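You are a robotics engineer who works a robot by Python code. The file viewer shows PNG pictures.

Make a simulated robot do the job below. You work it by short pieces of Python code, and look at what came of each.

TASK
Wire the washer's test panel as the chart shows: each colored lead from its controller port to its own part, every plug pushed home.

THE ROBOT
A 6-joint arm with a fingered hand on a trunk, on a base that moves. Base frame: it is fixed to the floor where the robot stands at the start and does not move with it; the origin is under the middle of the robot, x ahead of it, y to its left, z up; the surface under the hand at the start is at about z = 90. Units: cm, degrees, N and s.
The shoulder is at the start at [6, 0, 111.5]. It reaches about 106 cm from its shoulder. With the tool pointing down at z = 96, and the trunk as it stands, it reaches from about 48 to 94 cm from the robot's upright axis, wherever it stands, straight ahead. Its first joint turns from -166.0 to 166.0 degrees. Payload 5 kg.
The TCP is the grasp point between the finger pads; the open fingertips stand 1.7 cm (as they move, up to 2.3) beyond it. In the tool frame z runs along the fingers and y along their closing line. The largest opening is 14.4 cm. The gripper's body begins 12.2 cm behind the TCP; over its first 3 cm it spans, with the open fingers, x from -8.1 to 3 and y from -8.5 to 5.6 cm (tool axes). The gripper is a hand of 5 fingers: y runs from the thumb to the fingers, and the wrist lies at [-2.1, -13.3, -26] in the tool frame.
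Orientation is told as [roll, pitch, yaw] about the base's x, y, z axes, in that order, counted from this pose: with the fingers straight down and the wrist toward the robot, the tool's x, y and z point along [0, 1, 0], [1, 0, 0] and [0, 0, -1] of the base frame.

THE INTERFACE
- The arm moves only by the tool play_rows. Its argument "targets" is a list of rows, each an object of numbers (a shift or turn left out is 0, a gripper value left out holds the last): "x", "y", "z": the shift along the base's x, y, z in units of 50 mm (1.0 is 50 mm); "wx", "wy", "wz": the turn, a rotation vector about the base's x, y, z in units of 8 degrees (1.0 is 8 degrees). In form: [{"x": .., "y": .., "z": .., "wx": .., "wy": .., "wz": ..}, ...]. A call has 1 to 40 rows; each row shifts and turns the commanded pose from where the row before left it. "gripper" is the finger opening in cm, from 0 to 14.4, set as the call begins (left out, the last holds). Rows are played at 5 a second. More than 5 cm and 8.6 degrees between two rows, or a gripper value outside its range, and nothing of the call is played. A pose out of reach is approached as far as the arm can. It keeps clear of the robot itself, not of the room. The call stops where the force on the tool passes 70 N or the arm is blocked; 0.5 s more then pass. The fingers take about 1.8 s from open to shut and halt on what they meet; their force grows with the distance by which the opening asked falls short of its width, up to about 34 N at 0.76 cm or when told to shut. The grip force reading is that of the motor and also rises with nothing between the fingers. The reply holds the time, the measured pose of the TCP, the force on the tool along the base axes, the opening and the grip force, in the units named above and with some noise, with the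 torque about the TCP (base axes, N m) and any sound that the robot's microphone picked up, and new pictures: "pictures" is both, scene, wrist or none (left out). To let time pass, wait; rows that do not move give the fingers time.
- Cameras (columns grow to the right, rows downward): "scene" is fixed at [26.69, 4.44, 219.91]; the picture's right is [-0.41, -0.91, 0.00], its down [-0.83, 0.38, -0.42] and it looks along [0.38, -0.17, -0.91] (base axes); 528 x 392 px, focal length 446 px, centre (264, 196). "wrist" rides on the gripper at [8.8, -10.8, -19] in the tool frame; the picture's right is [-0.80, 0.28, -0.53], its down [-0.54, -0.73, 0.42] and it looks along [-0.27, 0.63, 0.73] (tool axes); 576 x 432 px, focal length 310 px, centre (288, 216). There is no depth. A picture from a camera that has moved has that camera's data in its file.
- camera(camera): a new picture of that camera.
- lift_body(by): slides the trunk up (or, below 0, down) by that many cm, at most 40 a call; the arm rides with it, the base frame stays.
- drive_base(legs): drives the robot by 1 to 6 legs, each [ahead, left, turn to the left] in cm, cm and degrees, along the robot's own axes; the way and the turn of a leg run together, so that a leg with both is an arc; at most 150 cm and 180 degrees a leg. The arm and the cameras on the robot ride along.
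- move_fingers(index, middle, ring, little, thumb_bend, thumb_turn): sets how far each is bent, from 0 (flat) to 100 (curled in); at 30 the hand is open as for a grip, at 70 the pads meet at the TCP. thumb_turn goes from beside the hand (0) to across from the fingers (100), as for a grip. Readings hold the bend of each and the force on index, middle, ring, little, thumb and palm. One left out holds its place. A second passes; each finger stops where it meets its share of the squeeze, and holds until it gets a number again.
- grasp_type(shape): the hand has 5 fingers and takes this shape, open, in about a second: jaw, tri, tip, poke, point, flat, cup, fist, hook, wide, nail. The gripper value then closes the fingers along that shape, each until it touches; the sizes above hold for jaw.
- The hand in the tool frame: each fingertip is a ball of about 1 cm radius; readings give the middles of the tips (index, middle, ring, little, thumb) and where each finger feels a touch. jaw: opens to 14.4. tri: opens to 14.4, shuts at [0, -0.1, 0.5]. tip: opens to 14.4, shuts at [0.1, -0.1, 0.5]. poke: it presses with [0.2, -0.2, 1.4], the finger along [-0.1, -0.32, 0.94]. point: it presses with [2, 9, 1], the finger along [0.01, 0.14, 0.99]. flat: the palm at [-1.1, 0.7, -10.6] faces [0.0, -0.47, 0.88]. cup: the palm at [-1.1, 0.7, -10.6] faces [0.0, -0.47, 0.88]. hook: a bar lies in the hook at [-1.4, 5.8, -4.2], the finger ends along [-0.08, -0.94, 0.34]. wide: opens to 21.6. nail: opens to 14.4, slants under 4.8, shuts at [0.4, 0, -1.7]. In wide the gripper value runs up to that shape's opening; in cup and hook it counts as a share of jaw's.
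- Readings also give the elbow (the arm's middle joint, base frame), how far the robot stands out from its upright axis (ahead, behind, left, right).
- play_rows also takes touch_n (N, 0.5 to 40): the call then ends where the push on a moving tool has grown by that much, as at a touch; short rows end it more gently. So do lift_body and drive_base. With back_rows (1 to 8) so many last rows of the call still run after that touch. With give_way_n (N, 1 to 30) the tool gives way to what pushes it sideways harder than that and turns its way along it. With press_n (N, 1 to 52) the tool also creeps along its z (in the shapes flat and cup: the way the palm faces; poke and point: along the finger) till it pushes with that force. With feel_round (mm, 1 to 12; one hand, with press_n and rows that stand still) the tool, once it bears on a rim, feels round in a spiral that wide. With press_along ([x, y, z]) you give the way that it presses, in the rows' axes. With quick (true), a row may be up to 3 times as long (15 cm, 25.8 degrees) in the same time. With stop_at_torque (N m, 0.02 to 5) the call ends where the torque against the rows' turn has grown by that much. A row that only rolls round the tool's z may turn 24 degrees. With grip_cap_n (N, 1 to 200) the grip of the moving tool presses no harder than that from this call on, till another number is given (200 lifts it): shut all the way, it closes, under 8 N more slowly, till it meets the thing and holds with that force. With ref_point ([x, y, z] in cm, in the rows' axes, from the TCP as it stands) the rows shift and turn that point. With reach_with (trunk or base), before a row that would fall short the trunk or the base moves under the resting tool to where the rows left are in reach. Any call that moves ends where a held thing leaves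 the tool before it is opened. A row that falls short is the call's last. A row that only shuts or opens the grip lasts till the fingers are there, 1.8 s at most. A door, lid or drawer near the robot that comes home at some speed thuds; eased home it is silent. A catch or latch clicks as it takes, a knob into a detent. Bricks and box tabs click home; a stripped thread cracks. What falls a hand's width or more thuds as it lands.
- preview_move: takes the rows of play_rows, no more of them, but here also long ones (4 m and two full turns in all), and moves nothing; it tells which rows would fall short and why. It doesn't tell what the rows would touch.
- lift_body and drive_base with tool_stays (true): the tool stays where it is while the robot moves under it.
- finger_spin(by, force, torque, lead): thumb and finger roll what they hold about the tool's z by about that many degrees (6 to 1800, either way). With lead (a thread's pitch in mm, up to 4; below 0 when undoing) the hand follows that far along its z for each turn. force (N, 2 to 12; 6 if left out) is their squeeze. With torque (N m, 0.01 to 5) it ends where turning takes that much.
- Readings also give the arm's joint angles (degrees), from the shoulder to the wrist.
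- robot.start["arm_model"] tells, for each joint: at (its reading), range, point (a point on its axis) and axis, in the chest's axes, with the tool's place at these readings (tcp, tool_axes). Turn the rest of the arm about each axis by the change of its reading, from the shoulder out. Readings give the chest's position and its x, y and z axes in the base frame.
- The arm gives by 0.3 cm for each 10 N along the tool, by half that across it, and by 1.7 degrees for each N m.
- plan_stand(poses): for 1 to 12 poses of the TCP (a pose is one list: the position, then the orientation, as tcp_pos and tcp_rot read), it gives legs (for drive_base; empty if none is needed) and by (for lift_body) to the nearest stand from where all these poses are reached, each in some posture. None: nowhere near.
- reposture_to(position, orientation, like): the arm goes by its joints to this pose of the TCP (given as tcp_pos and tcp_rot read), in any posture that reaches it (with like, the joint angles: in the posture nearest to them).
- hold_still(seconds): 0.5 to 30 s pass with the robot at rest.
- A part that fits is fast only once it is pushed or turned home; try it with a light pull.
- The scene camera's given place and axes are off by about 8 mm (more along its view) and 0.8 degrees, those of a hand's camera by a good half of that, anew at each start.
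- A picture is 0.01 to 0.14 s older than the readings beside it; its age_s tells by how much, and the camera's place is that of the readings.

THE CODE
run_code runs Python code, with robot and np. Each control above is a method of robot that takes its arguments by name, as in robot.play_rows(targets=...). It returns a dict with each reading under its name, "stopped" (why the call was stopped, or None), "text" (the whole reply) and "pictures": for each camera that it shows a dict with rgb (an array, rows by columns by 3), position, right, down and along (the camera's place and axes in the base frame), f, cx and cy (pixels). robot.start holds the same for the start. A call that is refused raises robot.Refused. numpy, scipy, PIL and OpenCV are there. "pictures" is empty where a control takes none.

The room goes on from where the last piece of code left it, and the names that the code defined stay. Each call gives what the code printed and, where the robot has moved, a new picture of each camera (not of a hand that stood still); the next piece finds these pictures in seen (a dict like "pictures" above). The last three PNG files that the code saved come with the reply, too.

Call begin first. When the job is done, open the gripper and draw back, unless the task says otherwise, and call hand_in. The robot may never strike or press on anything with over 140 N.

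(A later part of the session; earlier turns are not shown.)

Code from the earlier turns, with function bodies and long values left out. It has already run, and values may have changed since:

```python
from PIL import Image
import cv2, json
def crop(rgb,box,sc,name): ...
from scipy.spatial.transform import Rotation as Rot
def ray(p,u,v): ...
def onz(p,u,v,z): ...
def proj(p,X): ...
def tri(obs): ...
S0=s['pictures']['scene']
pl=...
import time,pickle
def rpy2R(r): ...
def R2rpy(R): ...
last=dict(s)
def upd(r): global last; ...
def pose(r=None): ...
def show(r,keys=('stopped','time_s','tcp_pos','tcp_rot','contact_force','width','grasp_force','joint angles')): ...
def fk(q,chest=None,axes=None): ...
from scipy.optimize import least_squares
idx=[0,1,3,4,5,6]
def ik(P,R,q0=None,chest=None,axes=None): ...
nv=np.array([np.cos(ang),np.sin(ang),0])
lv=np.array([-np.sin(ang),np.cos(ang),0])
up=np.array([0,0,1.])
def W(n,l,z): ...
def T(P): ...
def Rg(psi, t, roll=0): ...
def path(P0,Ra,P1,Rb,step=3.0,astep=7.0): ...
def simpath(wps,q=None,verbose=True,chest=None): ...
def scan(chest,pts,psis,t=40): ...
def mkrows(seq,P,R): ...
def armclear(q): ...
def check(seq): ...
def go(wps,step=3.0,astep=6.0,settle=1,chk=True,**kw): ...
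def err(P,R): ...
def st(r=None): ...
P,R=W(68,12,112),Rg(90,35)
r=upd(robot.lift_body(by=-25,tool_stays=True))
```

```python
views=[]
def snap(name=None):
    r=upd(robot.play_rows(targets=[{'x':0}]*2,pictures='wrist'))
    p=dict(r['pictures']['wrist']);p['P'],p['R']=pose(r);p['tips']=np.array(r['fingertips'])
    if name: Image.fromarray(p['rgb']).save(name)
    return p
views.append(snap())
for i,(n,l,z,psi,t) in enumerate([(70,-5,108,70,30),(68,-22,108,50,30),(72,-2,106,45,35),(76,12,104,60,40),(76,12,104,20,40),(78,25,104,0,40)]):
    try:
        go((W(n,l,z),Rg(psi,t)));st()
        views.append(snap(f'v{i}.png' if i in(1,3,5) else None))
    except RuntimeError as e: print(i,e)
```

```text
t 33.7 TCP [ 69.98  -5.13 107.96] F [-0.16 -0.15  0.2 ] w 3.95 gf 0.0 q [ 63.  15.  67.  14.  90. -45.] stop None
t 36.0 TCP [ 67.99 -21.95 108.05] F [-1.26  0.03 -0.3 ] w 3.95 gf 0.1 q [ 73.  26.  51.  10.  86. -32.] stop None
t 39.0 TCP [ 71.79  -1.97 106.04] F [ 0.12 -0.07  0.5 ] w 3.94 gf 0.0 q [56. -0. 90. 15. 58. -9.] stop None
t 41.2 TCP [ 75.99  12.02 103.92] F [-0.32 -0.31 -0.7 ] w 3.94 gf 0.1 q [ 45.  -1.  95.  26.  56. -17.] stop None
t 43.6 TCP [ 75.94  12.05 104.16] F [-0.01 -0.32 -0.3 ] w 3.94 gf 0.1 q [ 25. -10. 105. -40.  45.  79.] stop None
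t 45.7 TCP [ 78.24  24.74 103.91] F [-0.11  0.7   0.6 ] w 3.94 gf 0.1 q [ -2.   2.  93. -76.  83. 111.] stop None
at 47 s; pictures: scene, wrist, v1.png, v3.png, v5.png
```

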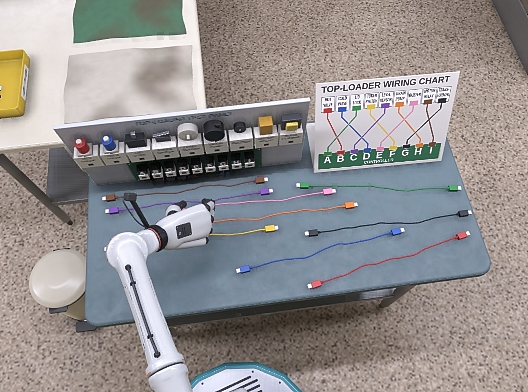

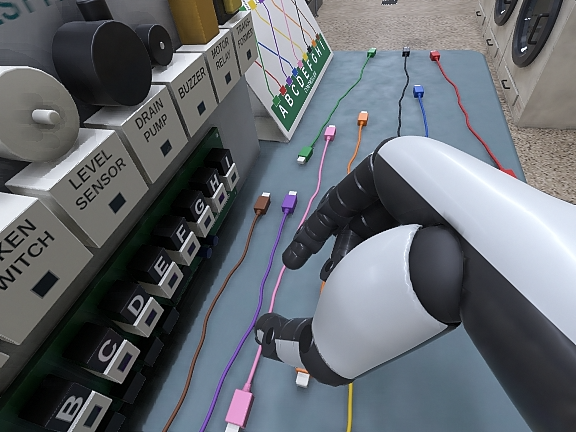

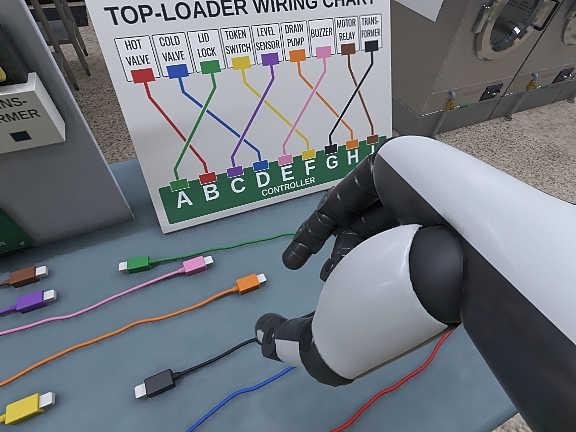

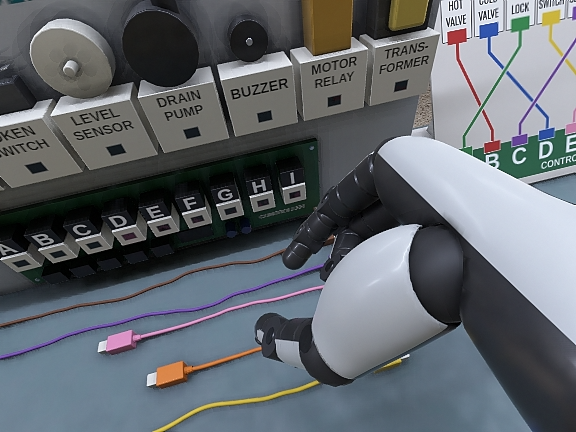

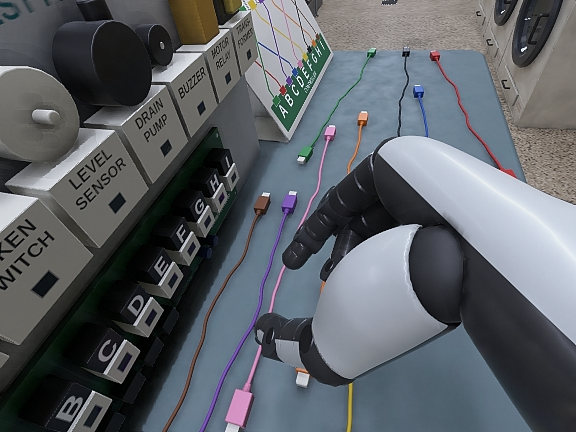

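```python
for i,(n,l,z,psi,t) in enumerate([(80,22,102,10,55),(78,22,100,45,55),(78,22,100,75,45),(76,34,102,75,30),(76,36,102,55,50),(78,40,103,20,45),(77,44,103,65,40),(72,25,103,65,40),(72,5,103,75,50)]):
    try:
        go((W(n,l,z),Rg(psi,t)));st()
        views.append(snap(f'v{i}.png' if i in(1,2,6) else None))
    except RuntimeError as e: print(i,e)
pickle.dump(views,open('views.pkl','wb'))
p=views[-1];print([ (k,list(map(float,p[k]))) for k in ('position','right','down','along')],p['f'])
```

```text
t 48.2 TCP [ 80.02  21.98 102.06] F [-0.45 -0.24 -0.1 ] w 3.94 gf 0.0 q [  6.  -7. 112. -78.  48. 136.] stop None
1 path check failed {'err': np.float64(0.0), 'clear': np.float64(20.0), 'jump': 50, 'm5': 13, 'q': array([ 30., -10., 118.,  49.,  19.,   3.])}
t 52.4 TCP [78.06 22.17 99.94] F [ 0.02 -0.41 -0.7 ] w 3.94 gf 0.1 q [ 38.   4.  98.  39.  58. -33.] stop None
t 54.5 TCP [ 75.99  33.97 102.05] F [ 0.72 -0.3   0.  ] w 3.94 gf 0.0 q [18. -3. 97.  7. 50.  2.] stop None
t 56.9 TCP [ 75.92  35.91 102.26] F [-0.06  0.19  0.2 ] w 3.94 gf 0.0 q [ 14. -13. 115.  13.  23.  36.] stop None
t 59.4 TCP [ 78.03  39.94 102.8 ] F [ 0.53 -0.36 -0.7 ] w 3.94 gf 0.0 q [-13.  -1.  99. -73.  68. 118.] stop None
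t 62.1 TCP [ 77.03  43.96 102.87] F [ 0.23  0.28 -0.1 ] w 3.94 gf 0.1 q [  4.  -4. 100.  -5.  38.  39.] stop None
t 64.4 TCP [ 71.86  24.9  103.18] F [0.35 0.21 0.5 ] w 3.94 gf 0.1 q [ 32. -12. 108.  24.  49.  -7.] stop None
t 67.4 TCP [ 71.96   5.   102.83] F [-0.03  0.1  -0.5 ] w 3.94 gf 0.0 q [ 60.  11.  88.  36.  85. -52.] stop None
[('position', [56.2, -18.05, 121.57]), ('right', [-0.2415, -0.9342, -0.2624]), ('down', [-0.6242, 0.3567, -0.695]), ('along', [0.743, -0.0041, -0.6693])] 310.1
at 68 s; pictures: scene, wrist, v2.png, v6.png
```

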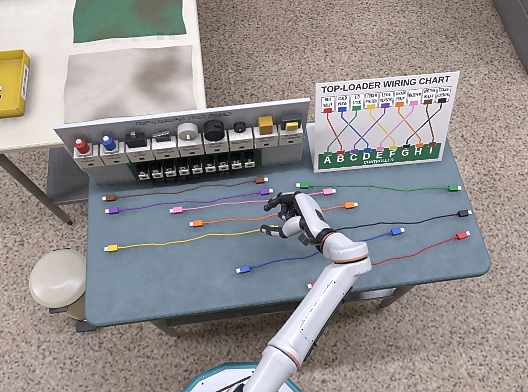

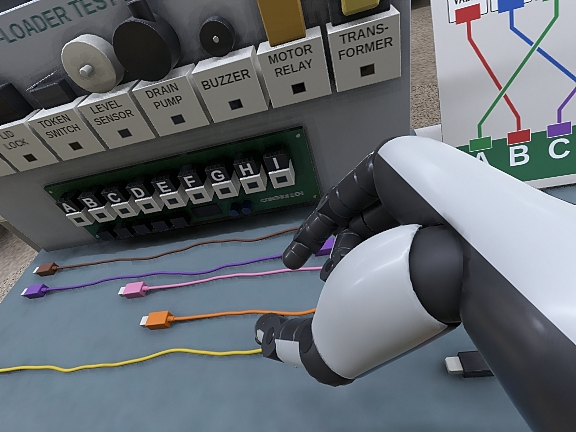

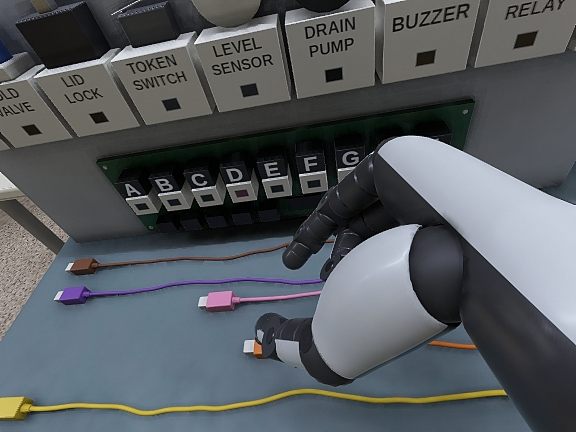

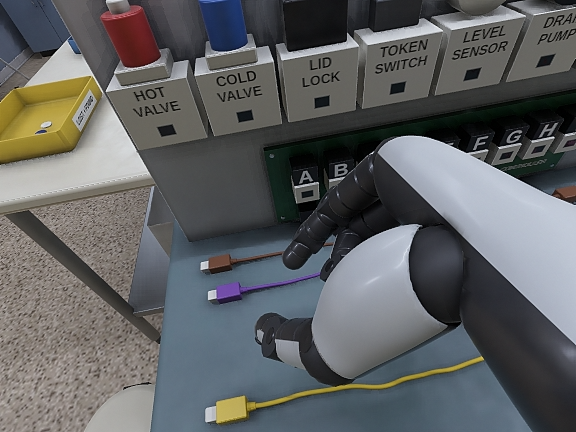

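```python
def camM(p): return np.array([p['right'],p['down'],p['along']],float).T
CAL=np.zeros(8)  # dx,dy,dz (cam frame), rotvec, f scale, k1
def cal(p,c=None):
    c=CAL if c is None else c
    M=camM(p);U,_,Vt=np.linalg.svd(M);M=U@Vt
    M2=M@Rot.from_rotvec(c[3:6]).as_matrix()
    q=dict(p);q['position']=np.array(p['position'])+M@c[:3];q['right'],q['down'],q['along']=M2.T;q['f']=p['f']*(1+c[6]);return q
def rect(p,O,a,b,ra,rb,ppc,interp=cv2.INTER_CUBIC):
    # image of plane O + s*a + t*b ; columns s in ra, rows t in rb
    S,Tt=np.meshgrid(np.arange(ra[0],ra[1],1/ppc),np.arange(rb[0],rb[1],1/ppc))
    X=O+S[...,None]*a+Tt[...,None]*b
    uv=proj(p,X).astype(np.float32)
    z=(X-p['position'])@p['along'];uv[z<1]=-100
    return cv2.remap(p['rgb'],uv[...,0]-PIX,uv[...,1]-PIX,interp)
PIX=0.5
ims=[rect(cal(v),W(90.8,0,0),-lv,-up,(-58,10),(-114,-95),18) for v in [views[i] for i in (0,4,8,9,10,12)]]
Image.fromarray(np.vstack(ims[:3])).save('a.png');Image.fromarray(np.vstack(ims[3:])).save('b.png')
```

```text
at 68 s; pictures: a.png, b.png
```

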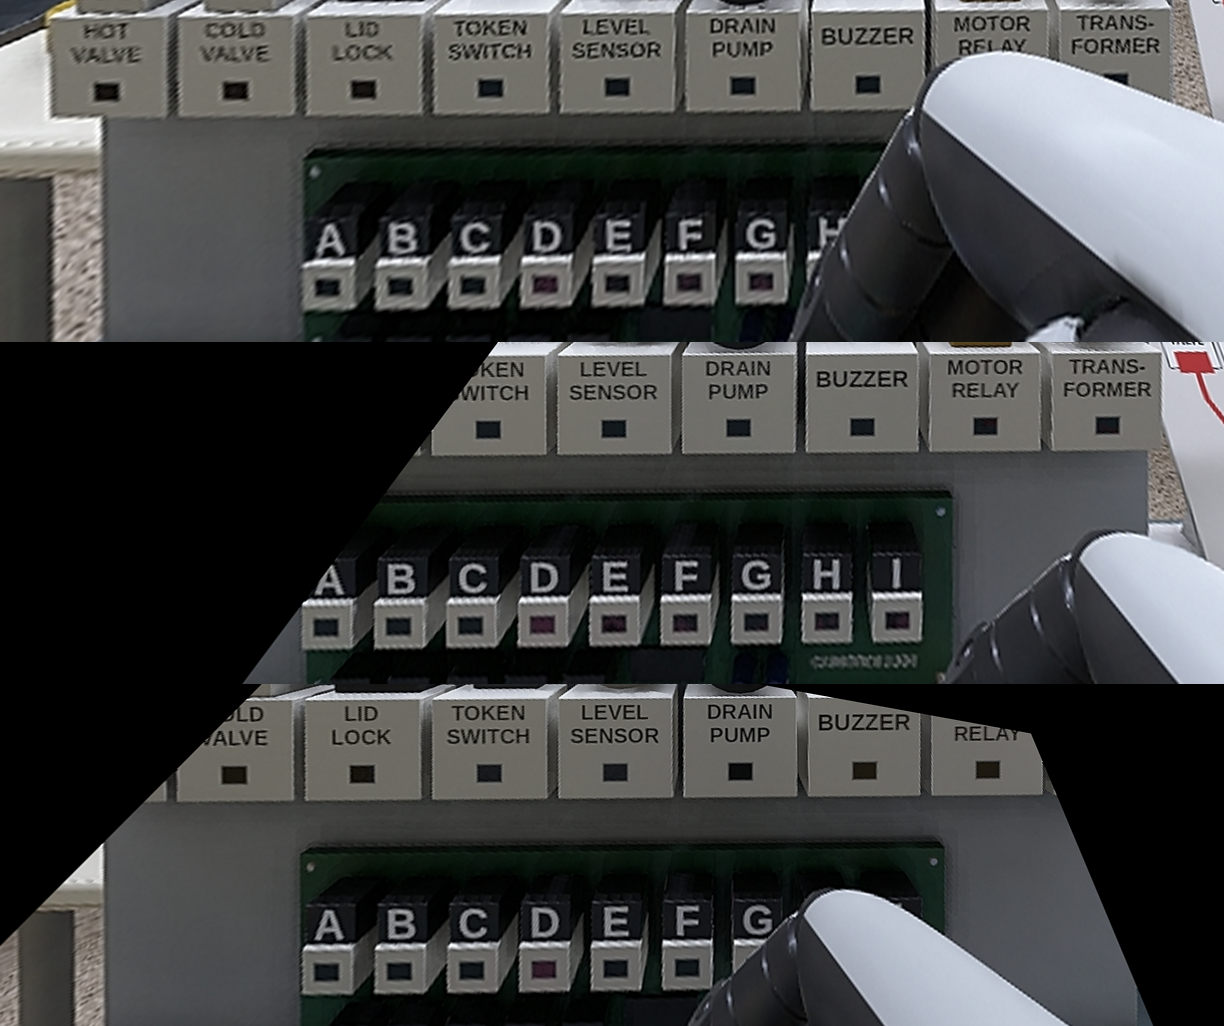

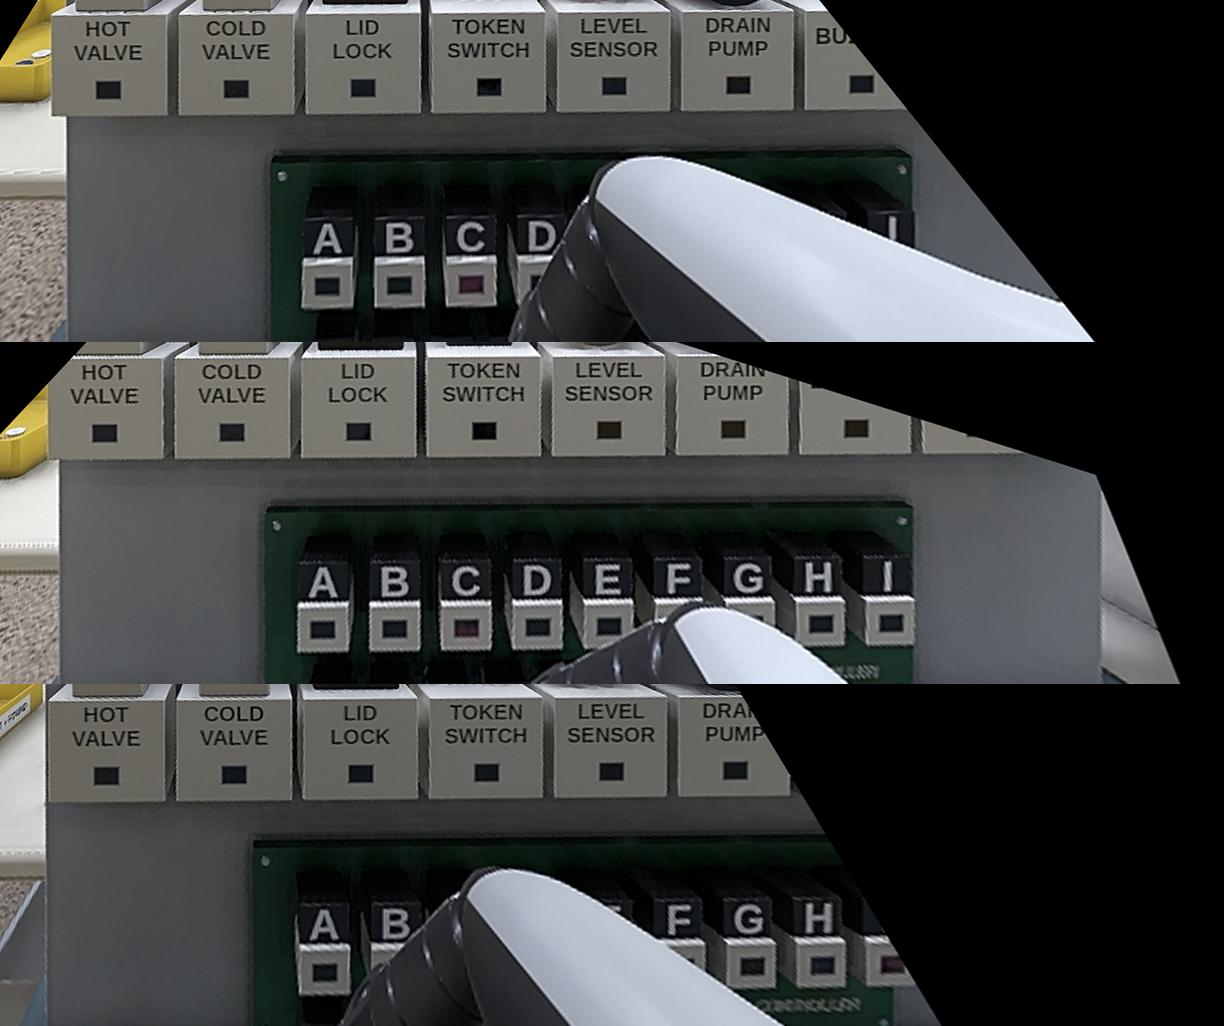

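```python
HM=np.zeros((432,576),np.uint8)
cv2.fillPoly(HM,[np.array([(278,262),(300,220),(335,178),(372,140),(400,130),(440,138),(576,195),(576,432),(510,432),(455,338),(350,392),(320,386),(250,352),(250,312),(308,310),(318,275)])],1)
SOCK={}
for i in range(9):
    SOCK[i+1]=W(90.8,24+7*(4-i),109.1);SOCK['ABCDEFGHI'[i]]=W(90.8,24+4*(4-i),98.15)
def findhole(p,X,rng=0.7,ppc=25,mask=HM):
    cs=np.array([X+a*lv+b*up for a in(-1.3,1.3) for b in(-1.1,1.1)]);uv=proj(p,cs)
    if ((cs-p['position'])@p['along']).min()<3 or uv.min()<2 or uv[:,0].max()>573 or uv[:,1].max()>429: return None
    if mask[uv[:,1].astype(int),uv[:,0].astype(int)].any(): return None
    g=rect(p,X,-lv,-up,(-2,2),(-2,2),ppc).astype(np.float32).mean(2)
    xs=np.arange(-25,26)/ppc;ys=np.arange(-21,22)/ppc
    tp=1-np.outer(np.clip((0.5-np.abs(ys))*ppc/3+.5,0,1),np.clip((0.68-np.abs(xs))*ppc/3+.5,0,1)).astype(np.float32)
    m=cv2.matchTemplate(g,tp.astype(np.float32),cv2.TM_CCOEFF_NORMED)
    cy,cx=50-21,50-25;k=int(rng*ppc)
    sub=m[cy-k:cy+k+1,cx-k:cx+k+1];iy,ix=np.unravel_index(sub.argmax(),sub.shape);iy+=cy-k;ix+=cx-k
    if m[iy,ix]<0.8: return None
    dx=.5*(m[iy,ix-1]-m[iy,ix+1])/(m[iy,ix-1]-2*m[iy,ix]+m[iy,ix+1]);dy=.5*(m[iy-1,ix]-m[iy+1,ix])/(m[iy-1,ix]-2*m[iy,ix]+m[iy+1,ix])
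    Y=X-lv*(ix+dx-cx)/ppc-up*(iy+dy-cy)/ppc
    return proj(p,Y),Y,m[iy,ix]
def model(g):
    n0,l0,a,zu,zl,dn,dl=g;nn=nv*np.cos(a)+lv*np.sin(a);ll=np.cross(up,nn);O=W(n0,l0,0);D={}
    for i in range(9):
        D[i+1]=O+ll*7*(4-i)+up*zu;D['ABCDEFGHI'[i]]=O+ll*(4*(4-i)+dl)+up*zl+nn*dn
    return D
G=np.array([90.8,24,0,109.1,98.15,0,0])
for it in range(2):
    obs=[]
    for vi,v in enumerate(views):
        p=cal(v)
        for k,X in SOCK.items():
            h=findhole(p,X)
            if h: obs.append((vi,k,h[0]))
    NV=len(views)
    def res(x,full=False):
        c=np.r_[x[:6],0,0];D=model(x[6:13]);dv=x[13:].reshape(NV,6)
        ps=[cal(v,c+np.r_[dv[i],0,0]) for i,v in enumerate(views)]
        e=np.array([proj(ps[vi],D[k])-uv for vi,k,uv in obs])
        if full: return e
        return np.r_[e.ravel()/0.25,x[:3]/0.5,x[3:6]/0.01,(dv[:,:3]/0.03).ravel(),(dv[:,3:]/0.001).ravel()]
    o=least_squares(res,np.r_[CAL[:6],G,np.zeros(NV*6)],loss='soft_l1',x_scale='jac')
    CAL[:6]=o.x[:6];G=o.x[6:13];SOCK=model(G);e=res(o.x,True)
    sd=np.sqrt(np.diag(np.linalg.inv(o.jac.T@o.jac)))
    print(len(obs),'rms',e.std(0),'cal',CAL[:3],np.degrees(CAL[3:6]),'G',G,np.degrees(G[2]));print(sd[:13])
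print(np.c_[o.x[13:].reshape(NV,6)[:,:3],np.degrees(o.x[13:].reshape(NV,6)[:,3:])])
for k in SOCK: print(k,T(SOCK[k]),e[[kk==k for _,kk,_ in obs]].mean(0))
```

```text
158 rms [0.05 0.05] cal [-0.08 -0.53 -0.15] [-0.08 -0.07 -0.03] G [ 91.21  23.99   0.02 109.49  98.49   0.01  -0.  ] 0.873835909565464
[0.04 0.09 0.12 0.   0.   0.   0.04 0.04 0.   0.14 0.14 0.01 0.01]
166 rms [0.05 0.04] cal [-0.09 -0.53 -0.14] [-0.09 -0.07 -0.03] G [ 91.21  23.99   0.02 109.48  98.48   0.01   0.  ] 0.8604707499061046
[0.04 0.09 0.12 0.   0.   0.   0.04 0.04 0.   0.14 0.14 0.01 0.01]
[[ 0.01 -0.01 -0.    0.02  0.03  0.01]
 [-0.05  0.01  0.02 -0.01 -0.01  0.  ]
 [-0.    0.   -0.   -0.   -0.    0.  ]
 [-0.04  0.02 -0.   -0.03 -0.08 -0.03]
 [ 0.1   0.04 -0.13 -0.06  0.05 -0.06]
 [ 0.   -0.03 -0.09  0.03 -0.03  0.  ]
 [-0.03 -0.01 -0.01  0.02 -0.07  0.  ]
 [ 0.    0.02  0.03 -0.04  0.01 -0.01]
 [-0.04  0.01  0.01 -0.02 -0.06  0.02]
 [ 0.    0.03  0.03 -0.07 -0.   -0.  ]
 [ 0.02  0.01 -0.02 -0.    0.05  0.01]
 [ 0.02 -0.05 -0.03  0.12  0.02 -0.  ]
 [ 0.03 -0.01  0.05 -0.01  0.02  0.01]
 [ 0.04 -0.02 -0.    0.05  0.1   0.07]
 [-0.09 -0.03  0.03  0.06 -0.02 -0.02]]
1 [ 90.79  51.99 109.48] [0.01 0.01]
A [90.98 39.99 98.48] [-0.    0.02]
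2 [ 90.9   44.99 109.48] [ 0.01 -0.01]
B [91.04 35.99 98.48] [0.01 0.02]
3 [ 91.    37.99 109.48] [ 0.03 -0.02]
C [91.1  31.99 98.48] [ 0.01 -0.  ]
4 [ 91.11  30.99 109.48] [ 0.02 -0.01]
D [91.16 27.99 98.48] [0.02 0.02]
5 [ 91.21  23.99 109.48] [-0. -0.]
E [91.22 23.99 98.48] [ 0. -0.]
6 [ 91.32  16.99 109.48] [-0.   -0.01]
F [91.28 19.99 98.48] [ 0.02 -0.  ]
7 [ 91.43   9.99 109.48] [-0.02  0.01]
G [91.34 15.99 98.48] [ 0.   -0.02]
8 [ 91.53   3.   109.48] [-0.03  0.01]
H [91.4  12.   98.48] [-0.   -0.01]
9 [ 91.64  -4.   109.48] [-0.04  0.01]
I [91.46  8.   98.48] [-0.02 -0.01]
at 68 s; pictures: none, as the robot has not moved
```

```python
ang=np.radians(-17.0)+G[2]
nv=np.array([np.cos(ang),np.sin(ang),0]);lv=np.array([-np.sin(ang),np.cos(ang),0])
for k in (1,5,9,'A','I'): print(k,T(SOCK[k]))
def zoom(p,X,h=40,sc=6):
    u,v=proj(p,X);M=np.array([[1/sc,0,u-PIX-h+.5/sc],[0,1/sc,v-PIX-h+.5/sc]])
    return cv2.warpAffine(p['rgb'],M,(2*h*sc,2*h*sc),flags=cv2.INTER_CUBIC|cv2.WARP_INVERSE_MAP)
PL={k:[onz(S0,70+a/3,160+b/3,90.5) for a,b in v] for k,v in pl.items()}
for k in PL: print(k,T(PL[k][0]),T(PL[k][1]))
X=PL['orange'][0]
ims=[]
for i,v in enumerate(views):
    p=cal(v);u,w=proj(p,X)
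    if 20<u<556 and 20<w<412 and not HM[int(w),int(u)]: ims.append(zoom(p,X,32,6));print(i,u,w)
while len(ims)%3: ims.append(ims[0]*0)
Image.fromarray(np.vstack([np.hstack(ims[i:i+3]) for i in range(0,len(ims),3)])).save('a.png')
```

```text
1 [ 91.56  50.62 109.48]
5 [ 91.56  22.62 109.48]
9 [ 91.56  -5.38 109.48]
A [91.57 38.62 98.48]
I [91.57  6.62 98.48]
brown [89.37 51.82 90.5 ] [88.61  3.49 90.5 ]
purple [84.69 50.79 90.5 ] [84.37  2.47 90.5 ]
pink [82.04 30.88 90.5 ] [ 81.49 -17.39  90.5 ]
orange [76.67 25.02 90.5 ] [ 75.87 -22.99  90.5 ]
yellow [72.37 51.14 90.5 ] [71.69  2.87 90.5 ]
green [84.85 -9.98 90.5 ] [ 77.02 -57.43  90.5 ]
black [68.42 -9.79 90.5 ] [ 68.08 -57.74  90.5 ]
blue [60.1  12.42 90.5 ] [ 65.26 -35.48  90.5 ]
red [52.57 -7.65 90.5 ] [ 61.11 -55.05  90.5 ]
0 216.72752419568747 285.03394140696554
1 20.76805278623948 310.9689644294703
4 168.31569256181598 389.6982126763669
8 262.93181555918795 359.8198048528593
14 152.76029317137636 329.1216917883113
at 68 s; pictures: a.png
```

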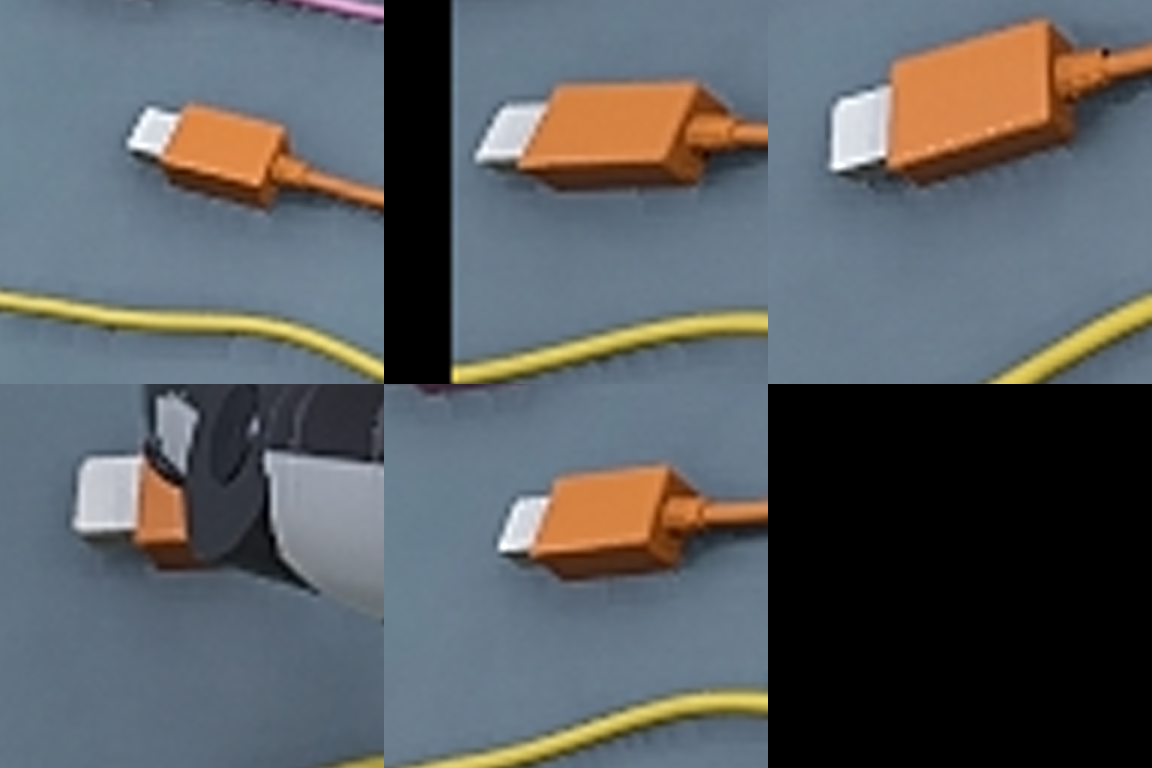

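```python
C={0:((0,0),[(188,102),(161,160),(264,183),(285,127),(268,211),(170,188),(127,143),(143,108)]),
1:((384,0),[(556,85),(518,167),(667,163),(697,82),(697,184),(552,191),(474,158),(503,103)]),
4:((768,0),[(893,66),(887,167),(1047,120),(1046,17),(1072,138),(915,186),(830,170),(835,100)]),
14:((384,384),[(557,474),(530,553),(647,543),(668,465),(673,568),(558,579),(497,551),(517,498)])}
for j,nm in enumerate(['front far','front near','rear near','rear far','bot rear near','bot front near','tip near','tip far']):
    ob=[]
    for i,(off,cs) in C.items():
        p=cal(views[i]);u,w=proj(p,X);ob.append((p,u-32+(cs[j][0]-off[0])/6,w-32+(cs[j][1]-off[1])/6))
    Y,e=tri(ob);print(nm,T(Y),np.abs(e).max())
ims=[rect(cal(views[i]),SOCK[k],-lv,-up,(-3,3),(-2.5,2.5),50) for i,k in ((8,'E'),(8,5),(11,'B'),(6,'C'),(7,'E'),(11,3))]
Image.fromarray(np.clip(np.vstack([np.hstack(ims[:3]),np.hstack(ims[3:])])*1.5,0,255).astype(np.uint8)).save('a.png')
```

```text
front far [78.83 26.01 91.04] 0.5
front near [77.17 26.11 90.83] 1.2
rear near [77.22 23.37 90.71] 0.9
rear far [78.87 23.35 90.9 ] 1.3
bot rear near [77.15 23.33 89.64] 1.5
bot front near [77.06 26.02 89.8 ] 1.7
tip near [77.53 27.28 90.51] 1.3
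tip far [78.71 27.31 90.49] 1.3
at 68 s; pictures: a.png
```

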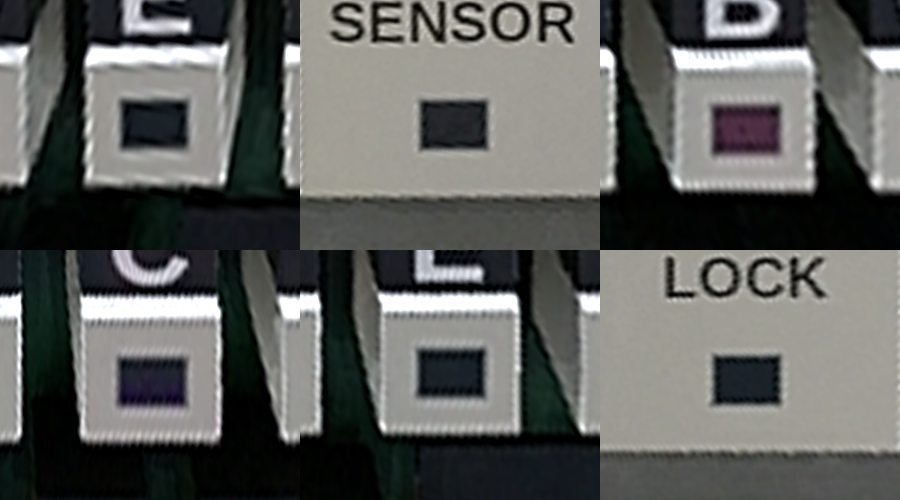

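```python
DIM=np.array([2.7,1.7,1.1,1.25,1.2,0.7])
def boxfaces(x0,x1,w,h):
    V=lambda a,b,c:np.array([[x0,x1][a],[-w/2,w/2][b],[-h/2,h/2][c]])
    return [(np.array([0,0,1.]),[V(0,0,1),V(1,0,1),V(1,1,1),V(0,1,1)]),(np.array([0,0,-1.]),[V(0,0,0),V(1,0,0),V(1,1,0),V(0,1,0)]),
      (np.array([0,1,0.]),[V(0,1,0),V(1,1,0),V(1,1,1),V(0,1,1)]),(np.array([0,-1,0.]),[V(0,0,0),V(1,0,0),V(1,0,1),V(0,0,1)]),
      (np.array([1,0,0.]),[V(1,0,0),V(1,1,0),V(1,1,1),V(1,0,1)]),(np.array([-1,0,0.]),[V(0,0,0),V(0,1,0),V(0,1,1),V(0,0,1)])]
def plugparts(D):
    return [boxfaces(-D[0]/2-0.8,-D[0]/2,.55,.55),boxfaces(-D[0]/2,D[0]/2,D[1],D[2]),boxfaces(D[0]/2,D[0]/2+D[3],D[4],D[5])]
def sdpoly(uv,U,V):
    c=uv.mean(0);d=np.full(U.shape,1e3)
    for i in range(len(uv)):
        a,b=uv[i],uv[(i+1)%len(uv)];e=b-a;L=np.hypot(*e)
        if L<1e-6: continue
        nn=np.array([-e[1],e[0]])/L
        if (c-a)@nn<0: nn=-nn
        d=np.minimum(d,(U-a[0])*nn[0]+(V-a[1])*nn[1])
    return d
from scipy.spatial import ConvexHull
sig=lambda d:1/(1+np.exp(-np.clip(d*4.0,-30,30)))
def layers(p,X,R,D,U,V):
    cp=(p['position']-X)@R;parts=plugparts(D)
    order=[0,1,2] if cp[0]>D[0]/2 else ([2,1,0] if cp[0]<-D[0]/2 else [0,2,1])
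    L=np.zeros((19,)+U.shape);L[18]=1
    for k in order:
        pts=proj(p,X+np.array([v for f in parts[k][:2] for v in f[1]])@R.T)
        a=sig(sdpoly(pts[ConvexHull(pts).vertices],U,V));L*=1-a
        fs={}
        for j,(nn,vs) in enumerate(parts[k]):
            if (cp-vs[0])@nn>0: fs[j]=sig(sdpoly(proj(p,X+np.array(vs)@R.T),U,V))+1e-12
        tot=sum(fs.values())
        for j in fs: L[k*6+j]=a*fs[j]/tot
    return L
def region(p,X,R,D,mar=3.5,mask=None):
    pts=proj(p,X+np.array([v for P_ in plugparts(D)[1:] for f in P_[:2] for v in f[1]])@R.T)
    u0,v0=np.maximum(np.floor(pts.min(0)-mar-1),0).astype(int);u1,v1=np.minimum(np.ceil(pts.max(0)+mar+1),p['rgb'].shape[1::-1]).astype(int)
    U,V=np.meshgrid(np.arange(u0,u1),np.arange(v0,v1));m=sdpoly(pts[ConvexHull(pts).vertices],U+PIX,V+PIX)>-mar
    if mask is not None: m&=~mask[V,U].astype(bool)
    return U[m]+PIX,V[m]+PIX,p['rgb'][V[m],U[m]].astype(float)
def photo(p,X,R,D,reg):
    U,V,I=reg;L=layers(p,X,R,D,U,V).T
    A=np.c_[L,L[:,18]*(U-U.mean())/15,L[:,18]*(V-V.mean())/15]
    c=np.linalg.solve(A.T@A+1e-2*np.eye(21),A.T@I)
    e=A@c-I;w=1/(1+(e**2).sum(1)/30**2)
    c=np.linalg.solve((A.T*w)@A+1e-2*np.eye(21),(A.T*w)@I)
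    e=A@c-I
    return (e/np.sqrt(np.sqrt(1+(e**2).sum(1,keepdims=True)/30**2))).ravel()/15
def Rh(psi):
    a=np.radians(psi);h=nv*np.cos(a)+lv*np.sin(a);return np.array([h,np.cross(up,h),up]).T
def overlay(p,X,R,D=None,h=36,sc=8,center=None):
    D=DIM if D is None else D;c0=X if center is None else center
    im=zoom(p,c0,h,sc).copy();u,v=proj(p,c0);cp=(p['position']-X)@R
    for P_ in plugparts(D)[1:]:
        for nn,vs in P_:
            if (cp-vs[0])@nn>0:
                q=(proj(p,X+np.array(vs)@R.T)-[u-h,v-h])*sc-.5
                cv2.polylines(im,[np.round(q*16).astype(np.int32)],True,(0,255,255),1,cv2.LINE_AA,4)
    return im
def grid(ims,name,n=3):
    ims=list(ims)
    n=min(n,len(ims))
    while len(ims)%n: ims.append(ims[0]*0)
    Image.fromarray(np.vstack([np.hstack(ims[i:i+n]) for i in range(0,len(ims),n)])).save(name)
dv=o.x[13:].reshape(NV,6)
cviews=[cal(v,CAL+np.r_[dv[i],0,0]) for i,v in enumerate(views)]
vs_=[cviews[i] for i in (0,1,4,14)]
x=np.r_[78.05,24.7,90.3,90,DIM,np.zeros(8)]
def shifted(p,d):
    q=dict(p);q['cx']=p['cx']+d[0];q['cy']=p['cy']+d[1];return q
for it in range(2):
    regs=[region(p,W(*x[:3]),Rh(x[3]),x[4:10]) for p in vs_]
    f=lambda x:np.concatenate([photo(shifted(p,x[10+2*i:12+2*i]),W(*x[:3]),Rh(x[3]),x[4:10],rg) for i,(p,rg) in enumerate(zip(vs_,regs))]+[x[10:]*3])
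    oo=least_squares(f,x,x_scale=np.r_[.1,.1,.1,2,np.full(6,.1),np.ones(8)],diff_step=None,max_nfev=30);x=oo.x;print(x,oo.cost)
grid([overlay(shifted(p,x[10+2*i:12+2*i]),W(*x[:3]),Rh(x[3]),x[4:10],h=30) for i,p in enumerate(vs_)],'a.png',2)
```

```text
[77.72 24.42 90.72 89.62  2.75  1.72  1.27  1.06  1.17  0.81 -0.07 -0.18  0.03  0.12 -0.37 -0.24  0.16 -0.02] 1953.121578668125
[77.69 24.4  90.77 89.56  2.74  1.72  1.29  1.06  1.17  0.82 -0.12 -0.19  0.12  0.12 -0.45 -0.24  0.26  0.01] 2152.076908574191
at 68 s; pictures: a.png
```

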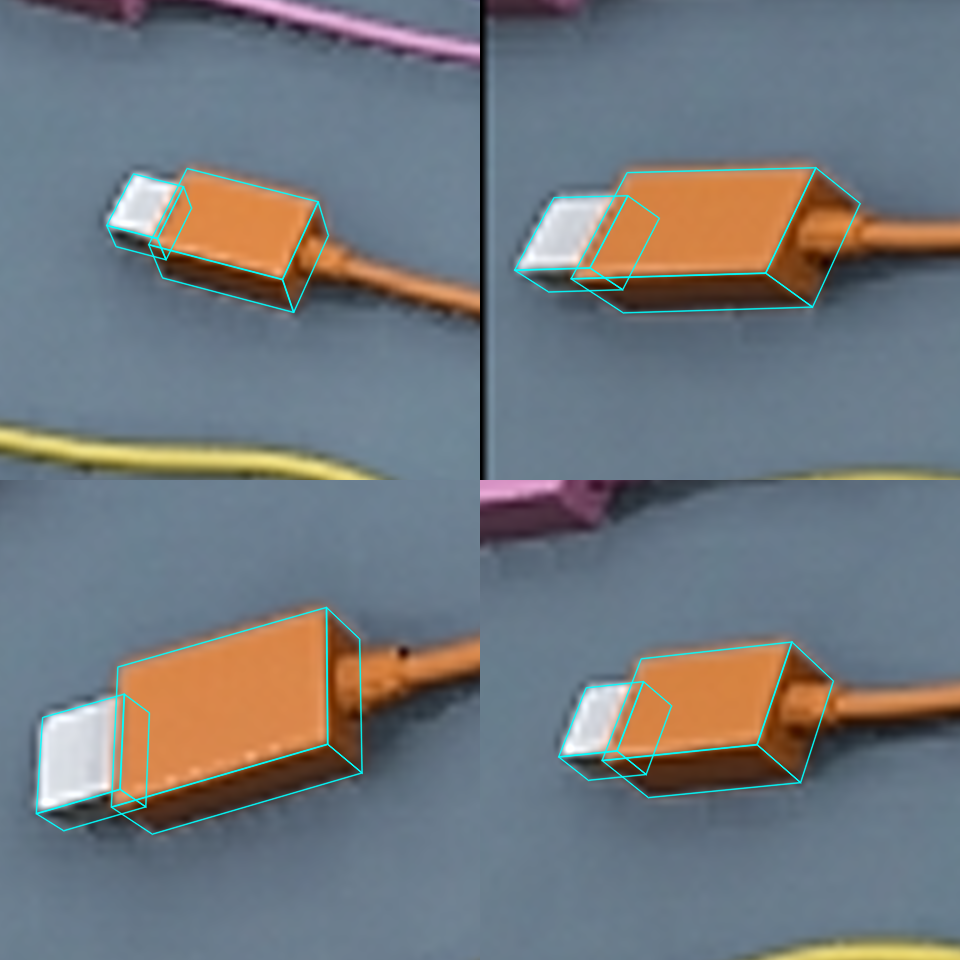

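```python
DIM=np.array([2.74,1.72,1.25,1.08,1.17,0.81]);ZP=90.77
def fit_table(p,X,psi,mask=HM,search=2.0,dpsi=(0,),verbose=False):
    # coarse: template of body colour / white nose on top view; fine: photometric
    x=np.r_[T(X)[:2],psi]
    for mar in (7,3.5,3.5):
        rg=region(p,W(x[0],x[1],ZP),Rh(x[2]),DIM,mar,mask)
        if len(rg[0])<60: return None
        oo=least_squares(lambda d:photo(p,W(x[0]+d[0]-1,x[1]+d[1]-1,ZP),Rh(x[2]+(d[2]-1)*20),DIM,rg),np.ones(3),diff_step=0.01,max_nfev=15)
        x=x+(oo.x-1)*[1,1,20]
    return x,np.sqrt(np.mean(oo.fun**2))
REF={'brown':(125,78,58),'purple':(120,65,180),'pink':(225,135,195),'orange':(222,130,62),'yellow':(215,195,70),'green':(55,135,75),'black':(42,42,52),'blue':(50,85,185),'red':(190,62,66)}
def coarse(p,X,col,psis,rng=3.0,mask=HM):
    ppc=10;O=np.array([X[0],X[1],ZP+.5]);h=rng+3.5
    q=dict(p);im=p['rgb'].copy()
    if mask is not None: im[mask>0]=(105,122,138)
    q['rgb']=im;best=None
    for psi in psis:
        R=Rh(psi);g=rect(q,O,R[:,0],R[:,1],(-h,h),(-h,h),ppc,cv2.INTER_LINEAR).astype(np.float32)
        body=np.exp(-((g-REF[col])**2).sum(2)/(2*32**2)).astype(np.float32);white=np.clip((g.min(2)-140)/50,0,1).astype(np.float32)
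        tb=np.full((31,61),-0.4,np.float32);tb[7:24,17:44]=1;tw=np.zeros((31,61),np.float32);tw[10:21,44:54]=2
        m=cv2.filter2D(body,-1,tb)+cv2.filter2D(white,-1,tw);k=35;m=m[k:-k,k:-k]
        iy,ix=np.unravel_index(m.argmax(),m.shape)
        if best is None or m.max()>best[0]: best=(m.max(),O+R[:,0]*((ix+k)/ppc-h)+R[:,1]*((iy+k)/ppc-h),psi)
    return best
PW={}
for col in PL:
    for j in (0,1):
        out=[]
        for i,p in enumerate(cviews):
            X=PL[col][j]+W(1,-.5,0);uv=proj(p,np.array([X+lv*3.5,X-lv*3.5,X]));dist=np.linalg.norm(X-p['position'])
            if (X-p['position'])@p['along']<5 or dist>48 or uv.min()<8 or uv[:,0].max()>568 or uv[:,1].max()>424 or HM[uv[:,1].astype(int),uv[:,0].astype(int)].any(): continue
            b=coarse(p,X,col,[(90,-90)[j]+d for d in(-10,0,10)],2.0)
            if b[0]<200: continue
            f=fit_table(p,b[1],b[2])
            if f: out.append(np.r_[f[0],f[1],dist,b[0]])
        if out:
            out=np.array(out);PW[col,j]=np.median(out[:,:3],0);print(col,j,len(out),PW[col,j],out[:,:3].std(0),'scene',T(PL[col][j]))
```

```text
brown 0 3 [89.81 50.9  89.89] [0.01 0.02 0.19] scene [89.37 51.82 90.5 ]
brown 1 2 [ 89.81   3.77 -89.72] [0.01 0.04 0.11] scene [88.61  3.49 90.5 ]
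purple 0 3 [85.4  49.91 90.31] [0.   0.02 0.04] scene [84.69 50.79 90.5 ]
purple 1 2 [ 85.64   2.73 -89.31] [0.01 0.01 0.04] scene [84.37  2.47 90.5 ]
pink 0 3 [82.93 30.24 90.17] [0.01 0.02 0.06] scene [82.04 30.88 90.5 ]
pink 1 1 [ 82.91 -16.84 -90.01] [0. 0. 0.] scene [ 81.49 -17.39  90.5 ]
orange 0 2 [77.71 24.4  89.54] [0.02 0.04 0.17] scene [76.67 25.02 90.5 ]
orange 1 1 [ 77.43 -22.65 -90.09] [0. 0. 0.] scene [ 75.87 -22.99  90.5 ]
yellow 0 3 [73.15 50.05 90.06] [0.01 0.04 0.07] scene [72.37 51.14 90.5 ]
yellow 1 1 [ 73.14   2.81 -90.02] [0. 0. 0.] scene [71.69  2.87 90.5 ]
green 0 1 [86.07 -9.91 81.28] [0. 0. 0.] scene [84.85 -9.98 90.5 ]
black 0 2 [70.07 -9.85 90.53] [0.05 0.02 0.08] scene [68.42 -9.79 90.5 ]
at 68 s; pictures: none, as the robot has not moved
```

```python
CS=np.zeros(8)
ob=[]
for (col,j),x in PW.items():
    d=T(PL[col][j])[:2]
    xx=np.r_[d,x[2]]
    f=fit_table(S0,W(d[0],d[1],ZP),x[2],mask=None)
    ob.append((W(x[0],x[1],ZP),proj(S0,W(f[0][0],f[0][1],ZP))))
for k,(u,v) in {1:(229,373),2:(357,358),3:(483,343),4:(610,329),5:(736,315),6:(860,300),7:(984,286),8:(1107,272),9:(1228,258)}.items(): ob.append((SOCK[k],np.array([45+u/5,90+v/5])))
f=lambda c:np.r_[np.concatenate([proj(cal(S0,np.r_[c,0,0]),X)-uv for X,uv in ob])/.3,c[:3]/1.2,c[3:]/.014]
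oo=least_squares(f,np.zeros(6),loss='soft_l1',x_scale='jac');CS[:6]=oo.x;print(CS[:3],np.degrees(CS[3:6]),(oo.fun[:-6]*.3).std())
SC=cal(S0,CS)
for col in pl:
    for j,(a,b) in enumerate(pl[col]):
        X=onz(SC,70+a/3,160+b/3,ZP);f=fit_table(SC,X,(90,-90)[j],mask=None);print(col,j,f[0],PW.get((col,j)))
        if (col,j) not in PW: PW[col,j]=f[0]
def topview(p=None,name='top.png',ppc=9,ln=(-62,62),nn=(46,98),z=90.4):
    p=cal(p or robot.camera(camera='scene')['pictures']['scene'],CS)
    im=rect(p,W(0,0,z),-lv,-nv,(-ln[1],-ln[0]),(-nn[1],-nn[0]),ppc).copy()
    for l in range(-60,61,10):
        if ln[0]<=l<=ln[1]:
            x=int((ln[1]-l)*ppc);cv2.putText(im,str(l),(x-8,12),0,.4,(255,255,0),1)
            for n in range(50,100,10): cv2.circle(im,(x,int((nn[1]-n)*ppc)),1,(255,255,0),-1)
    for n in range(50,100,10): cv2.putText(im,str(n),(0,int((nn[1]-n)*ppc)+4),0,.4,(255,255,0),1)
    if name: Image.fromarray(im).save(name)
    return im
topview(S0);
```

```text
[ 0.05 -0.78  2.43] [ 0.22 -0.1  -0.55] 0.10906352434034407
brown 0 [89.87 50.9  90.82] [89.81 50.9  89.89]
brown 1 [ 89.8    3.72 -90.49] [ 89.81   3.77 -89.72]
purple 0 [85.42 49.88 90.93] [85.4  49.91 90.31]
purple 1 [ 85.63   2.73 -90.95] [ 85.64   2.73 -89.31]
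pink 0 [82.91 30.21 90.69] [82.93 30.24 90.17]
pink 1 [ 82.93 -16.85 -90.32] [ 82.91 -16.84 -90.01]
orange 0 [77.7  24.38 90.06] [77.71 24.4  89.54]
orange 1 [ 77.44 -22.65 -90.18] [ 77.43 -22.65 -90.09]
yellow 0 [73.13 50.   90.23] [73.15 50.05 90.06]
yellow 1 [ 73.07   2.95 -90.93] [ 73.14   2.81 -90.02]
green 0 [86.15 -9.88 82.39] [86.07 -9.91 81.28]
green 1 [ 78.95 -56.46 -99.14] None
black 0 [70.06 -9.86 91.54] [70.07 -9.85 90.53]
black 1 [ 70.32 -57.11 -87.44] None
blue 0 [61.63 11.91 97.51] None
blue 1 [ 67.09 -34.85 -84.32] None
red 0 [ 54.51  -7.83 101.65] None
red 1 [ 63.25 -54.16 -79.72] None
at 68 s; pictures: top.png
```

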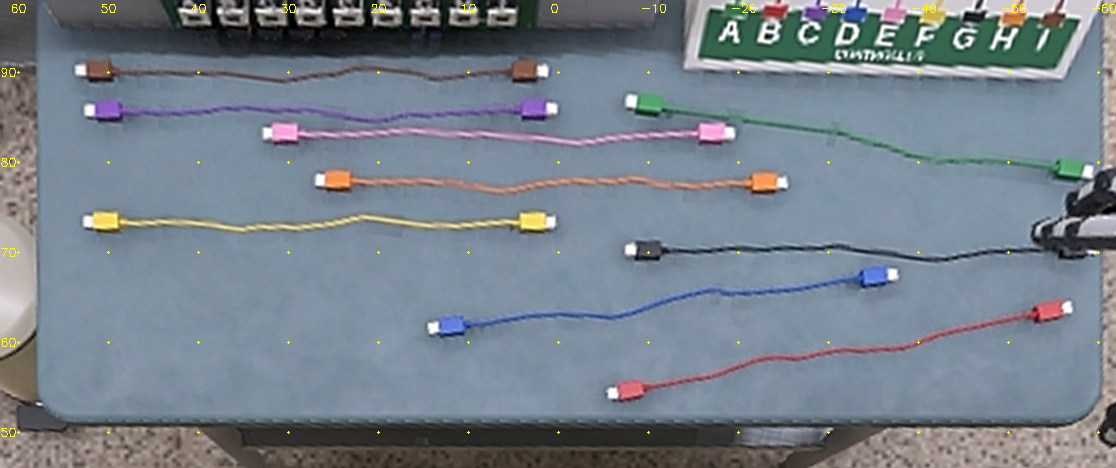

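```python
print('nipple',T(tri([(cviews[6],36,116),(cviews[4],69,69),(cviews[0],244,71)])[0]))
print('pump face',T(tri([(cviews[6],113,66),(cviews[4],160,47),(cviews[0],305,74)])[0]))
PP=np.array([0.04,-0.1,0.55])
def pinchpt(r=None):
    P,R=pose(r);return P+R@PP
def at(X,R): return (np.array(X,float)-R@PP,R)
def meanF(n=4):
    r=upd(robot.play_rows(targets=[{'x':0}]*n));return T(r['mean force'])
def down_touch(d=2.0,tn=2.5,step=0.1):
    return upd(robot.play_rows(targets=[{'z':-step/5}]*int(d/step),touch_n=tn))
go(at(W(66,35,100),Rg(90,35)),gripper=3.4);st()
for t in (35,20,42,48):
    go(at(W(66,35,94),Rg(90,t)));go(at(W(66,35,92.2),Rg(90,t)))
    r=down_touch(2.0);print(t,r['stopped'],T(pinchpt()),meanF(),last['moment'],last['finger forces'],last['fingertips'][0],last['fingertips'][4],[ (k,v) for k,v in last.items() if 'touch' in k])
    if t==35: v35=snap('a.png')
    go(at(W(66,35,94),Rg(90,t)))
```

```text
nipple [ 92.47  22.94 116.51]
pump face [ 92.81  15.7  116.59]
t 71.5 TCP [ 66.18  34.35 100.34] F [ 0.39 -0.62 -0.1 ] w 3.31 gf 0.0 q [ 25. -13. 110.  26.  62. -31.] stop None
35 stopped in row 11: the force on the tool changed by as much as was asked; the commanded pose now lies on the row's line, as far along as the tool got [66.08 35.34 91.44] [-0.2  -0.07  0.28] [-0.06, 0.01, 0.0] [0.1, 0.0, 0.0, 0.0, 0.6, 0.0] [0.04, 2.7, 0.58] [-0.1, -2.77, 0.37] [('touch', [None, None, None, None, [-0.74, -3.05, 1.67]])]
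20 stopped in row 11: the force on the tool changed by as much as was asked; the commanded pose now lies on the row's line, as far along as the tool got [66.   35.01 91.32] [-0.07  0.32  1.46] [0.02, -0.02, 0.02] [0.0, 0.0, 0.0, 0.0, 0.5, 0.0] [0.04, 2.7, 0.58] [-0.04, -2.84, 0.44] [('touch', [None, None, None, None, [-0.9, -2.97, 1.61]])]
42 stopped in row 10: the force on the tool changed by as much as was asked; the commanded pose now lies on the row's line, as far along as the tool got [66.07 35.03 91.47] [ 0.26 -0.19  0.82] [-0.02, -0.03, -0.03] [0.0, 0.0, 0.0, 0.0, 0.2, 0.1] [0.04, 2.7, 0.58] [0.05, -2.88, 0.38] []
48 stopped in row 12: the force on the tool changed by as much as was asked; the commanded pose now lies on the row's line, as far along as the tool got [65.88 35.08 91.43] [ 0.15 -0.4   1.24] [0.04, 0.05, 0.01] [0.0, 0.1, 0.0, 0.0, 1.5, 0.0] [0.04, 2.7, 0.58] [-0.03, -2.82, 0.41] [('touch', [None, None, None, None, [-0.78, -2.99, 1.78]])]
at 97 s; pictures: scene, wrist, a.png
```

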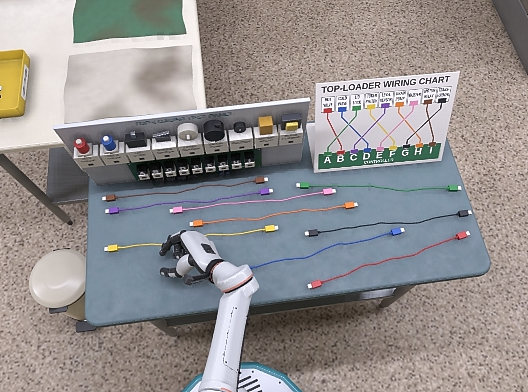

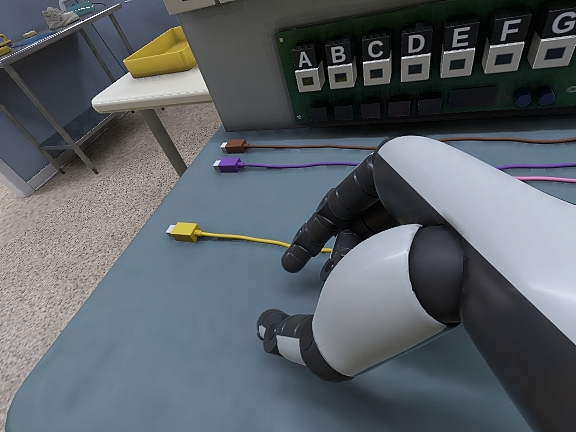

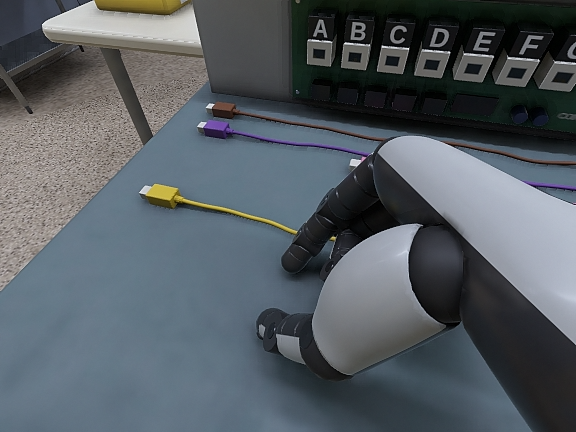

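```python
def locate(col,X,psi,p=None,rng=2.0,dps=(-12,0,12)):
    p=cal(p or snap())
    b=coarse(p,X,col,[psi+d for d in dps],rng)
    f=fit_table(p,b[1],b[2])
    return f[0],f[1],b[0],p
x0=PW['yellow',0];X=W(x0[0],x0[1],ZP)
go(at(X-lv*4+up*5,Rg(90,35)))
x,rm,sc_,p=locate('yellow',X,90);print(x,rm,sc_)
ims=[overlay(p,W(x[0],x[1],ZP),Rh(x[2]),h=30)]
h=Rh(x[2])[:,0];Xg=W(x[0],x[1],0)-0.3*h;R=Rg(x[2],35)
go(at(Xg+up*94,R));go(at(Xg+up*92.0,R));print(err(*at(Xg+up*92.0,R)))
r=down_touch(1.2,3);print(r['stopped'],T(pinchpt()),meanF())
p=cal(snap());ims.append(overlay(p,W(x[0],x[1],ZP),Rh(x[2]),h=48,sc=5))
r=upd(robot.play_rows(targets=[{'x':0}]*6,gripper=0,grip_cap_n=12));print(r['text'])
p=cal(snap());ims.append(overlay(p,W(x[0],x[1],ZP),Rh(x[2]),h=48,sc=5))
grid(ims,'a.png')
```

```text
[72.99 50.03 90.3 ] 0.5560146137036904 523.75586
[-0.08  0.12  0.09 -0.    0.1  -0.06]
stopped in row 9: the force on the tool changed by as much as was asked; the commanded pose now lies on the row's line, as far along as the tool got [72.84 49.69 91.44] [ 0.02  0.08 -0.31]
time_s: 107.8
tcp_pos: [83.79, 27.12, 91.87]
tcp_rot: [34.9, 0.1, -16.0]
contact_force: [0.4, 1.5, -0.3]
mean force: [-0.08, 0.03, 0.21]
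moment: [0.01, -0.02, -0.06]
width: 1.53
grasp_force: 5.5
shape: tip
bend: [66.0, 100.0, 100.0, 100.0, 65.0, 100.0]
finger forces: [4.3, 0.0, 0.0, 0.1, 4.1, 0.0]
fingertips: [[0.12, 1.63, 0.59], [-1.18, -0.35, -8.06], [-3.64, -0.84, -9.13], [-5.14, -0.82, -9.95], [-0.03, -1.88, 0.4]]
touch: [[0.09, 0.85, 0.62], -, -, -, [0.04, -0.96, 0.44]]
joint angles: [4.2, 0.9, 0.0, 108.4, 30.7, 35.7, -12.9]
elbow: [26.38, 17.59, 121.83]
joints allow a turn about the tool's z of: [0.0, 0.0]
trunk travel left (down, up): [-27.5, 31.5]
robot x, y, heading: [16.04, 18.14, 0.1]
stands out: [72.7, 31.9, 31.9, 31.9]
chest position: [16.11, 18.15, 86.61]
chest axes: [[1.0, -0.0014, -0.0008], [0.0014, 1.0, -0.0004], [0.0008, 0.0004, 1.0]]
at 108 s; pictures: scene, wrist, a.png
```

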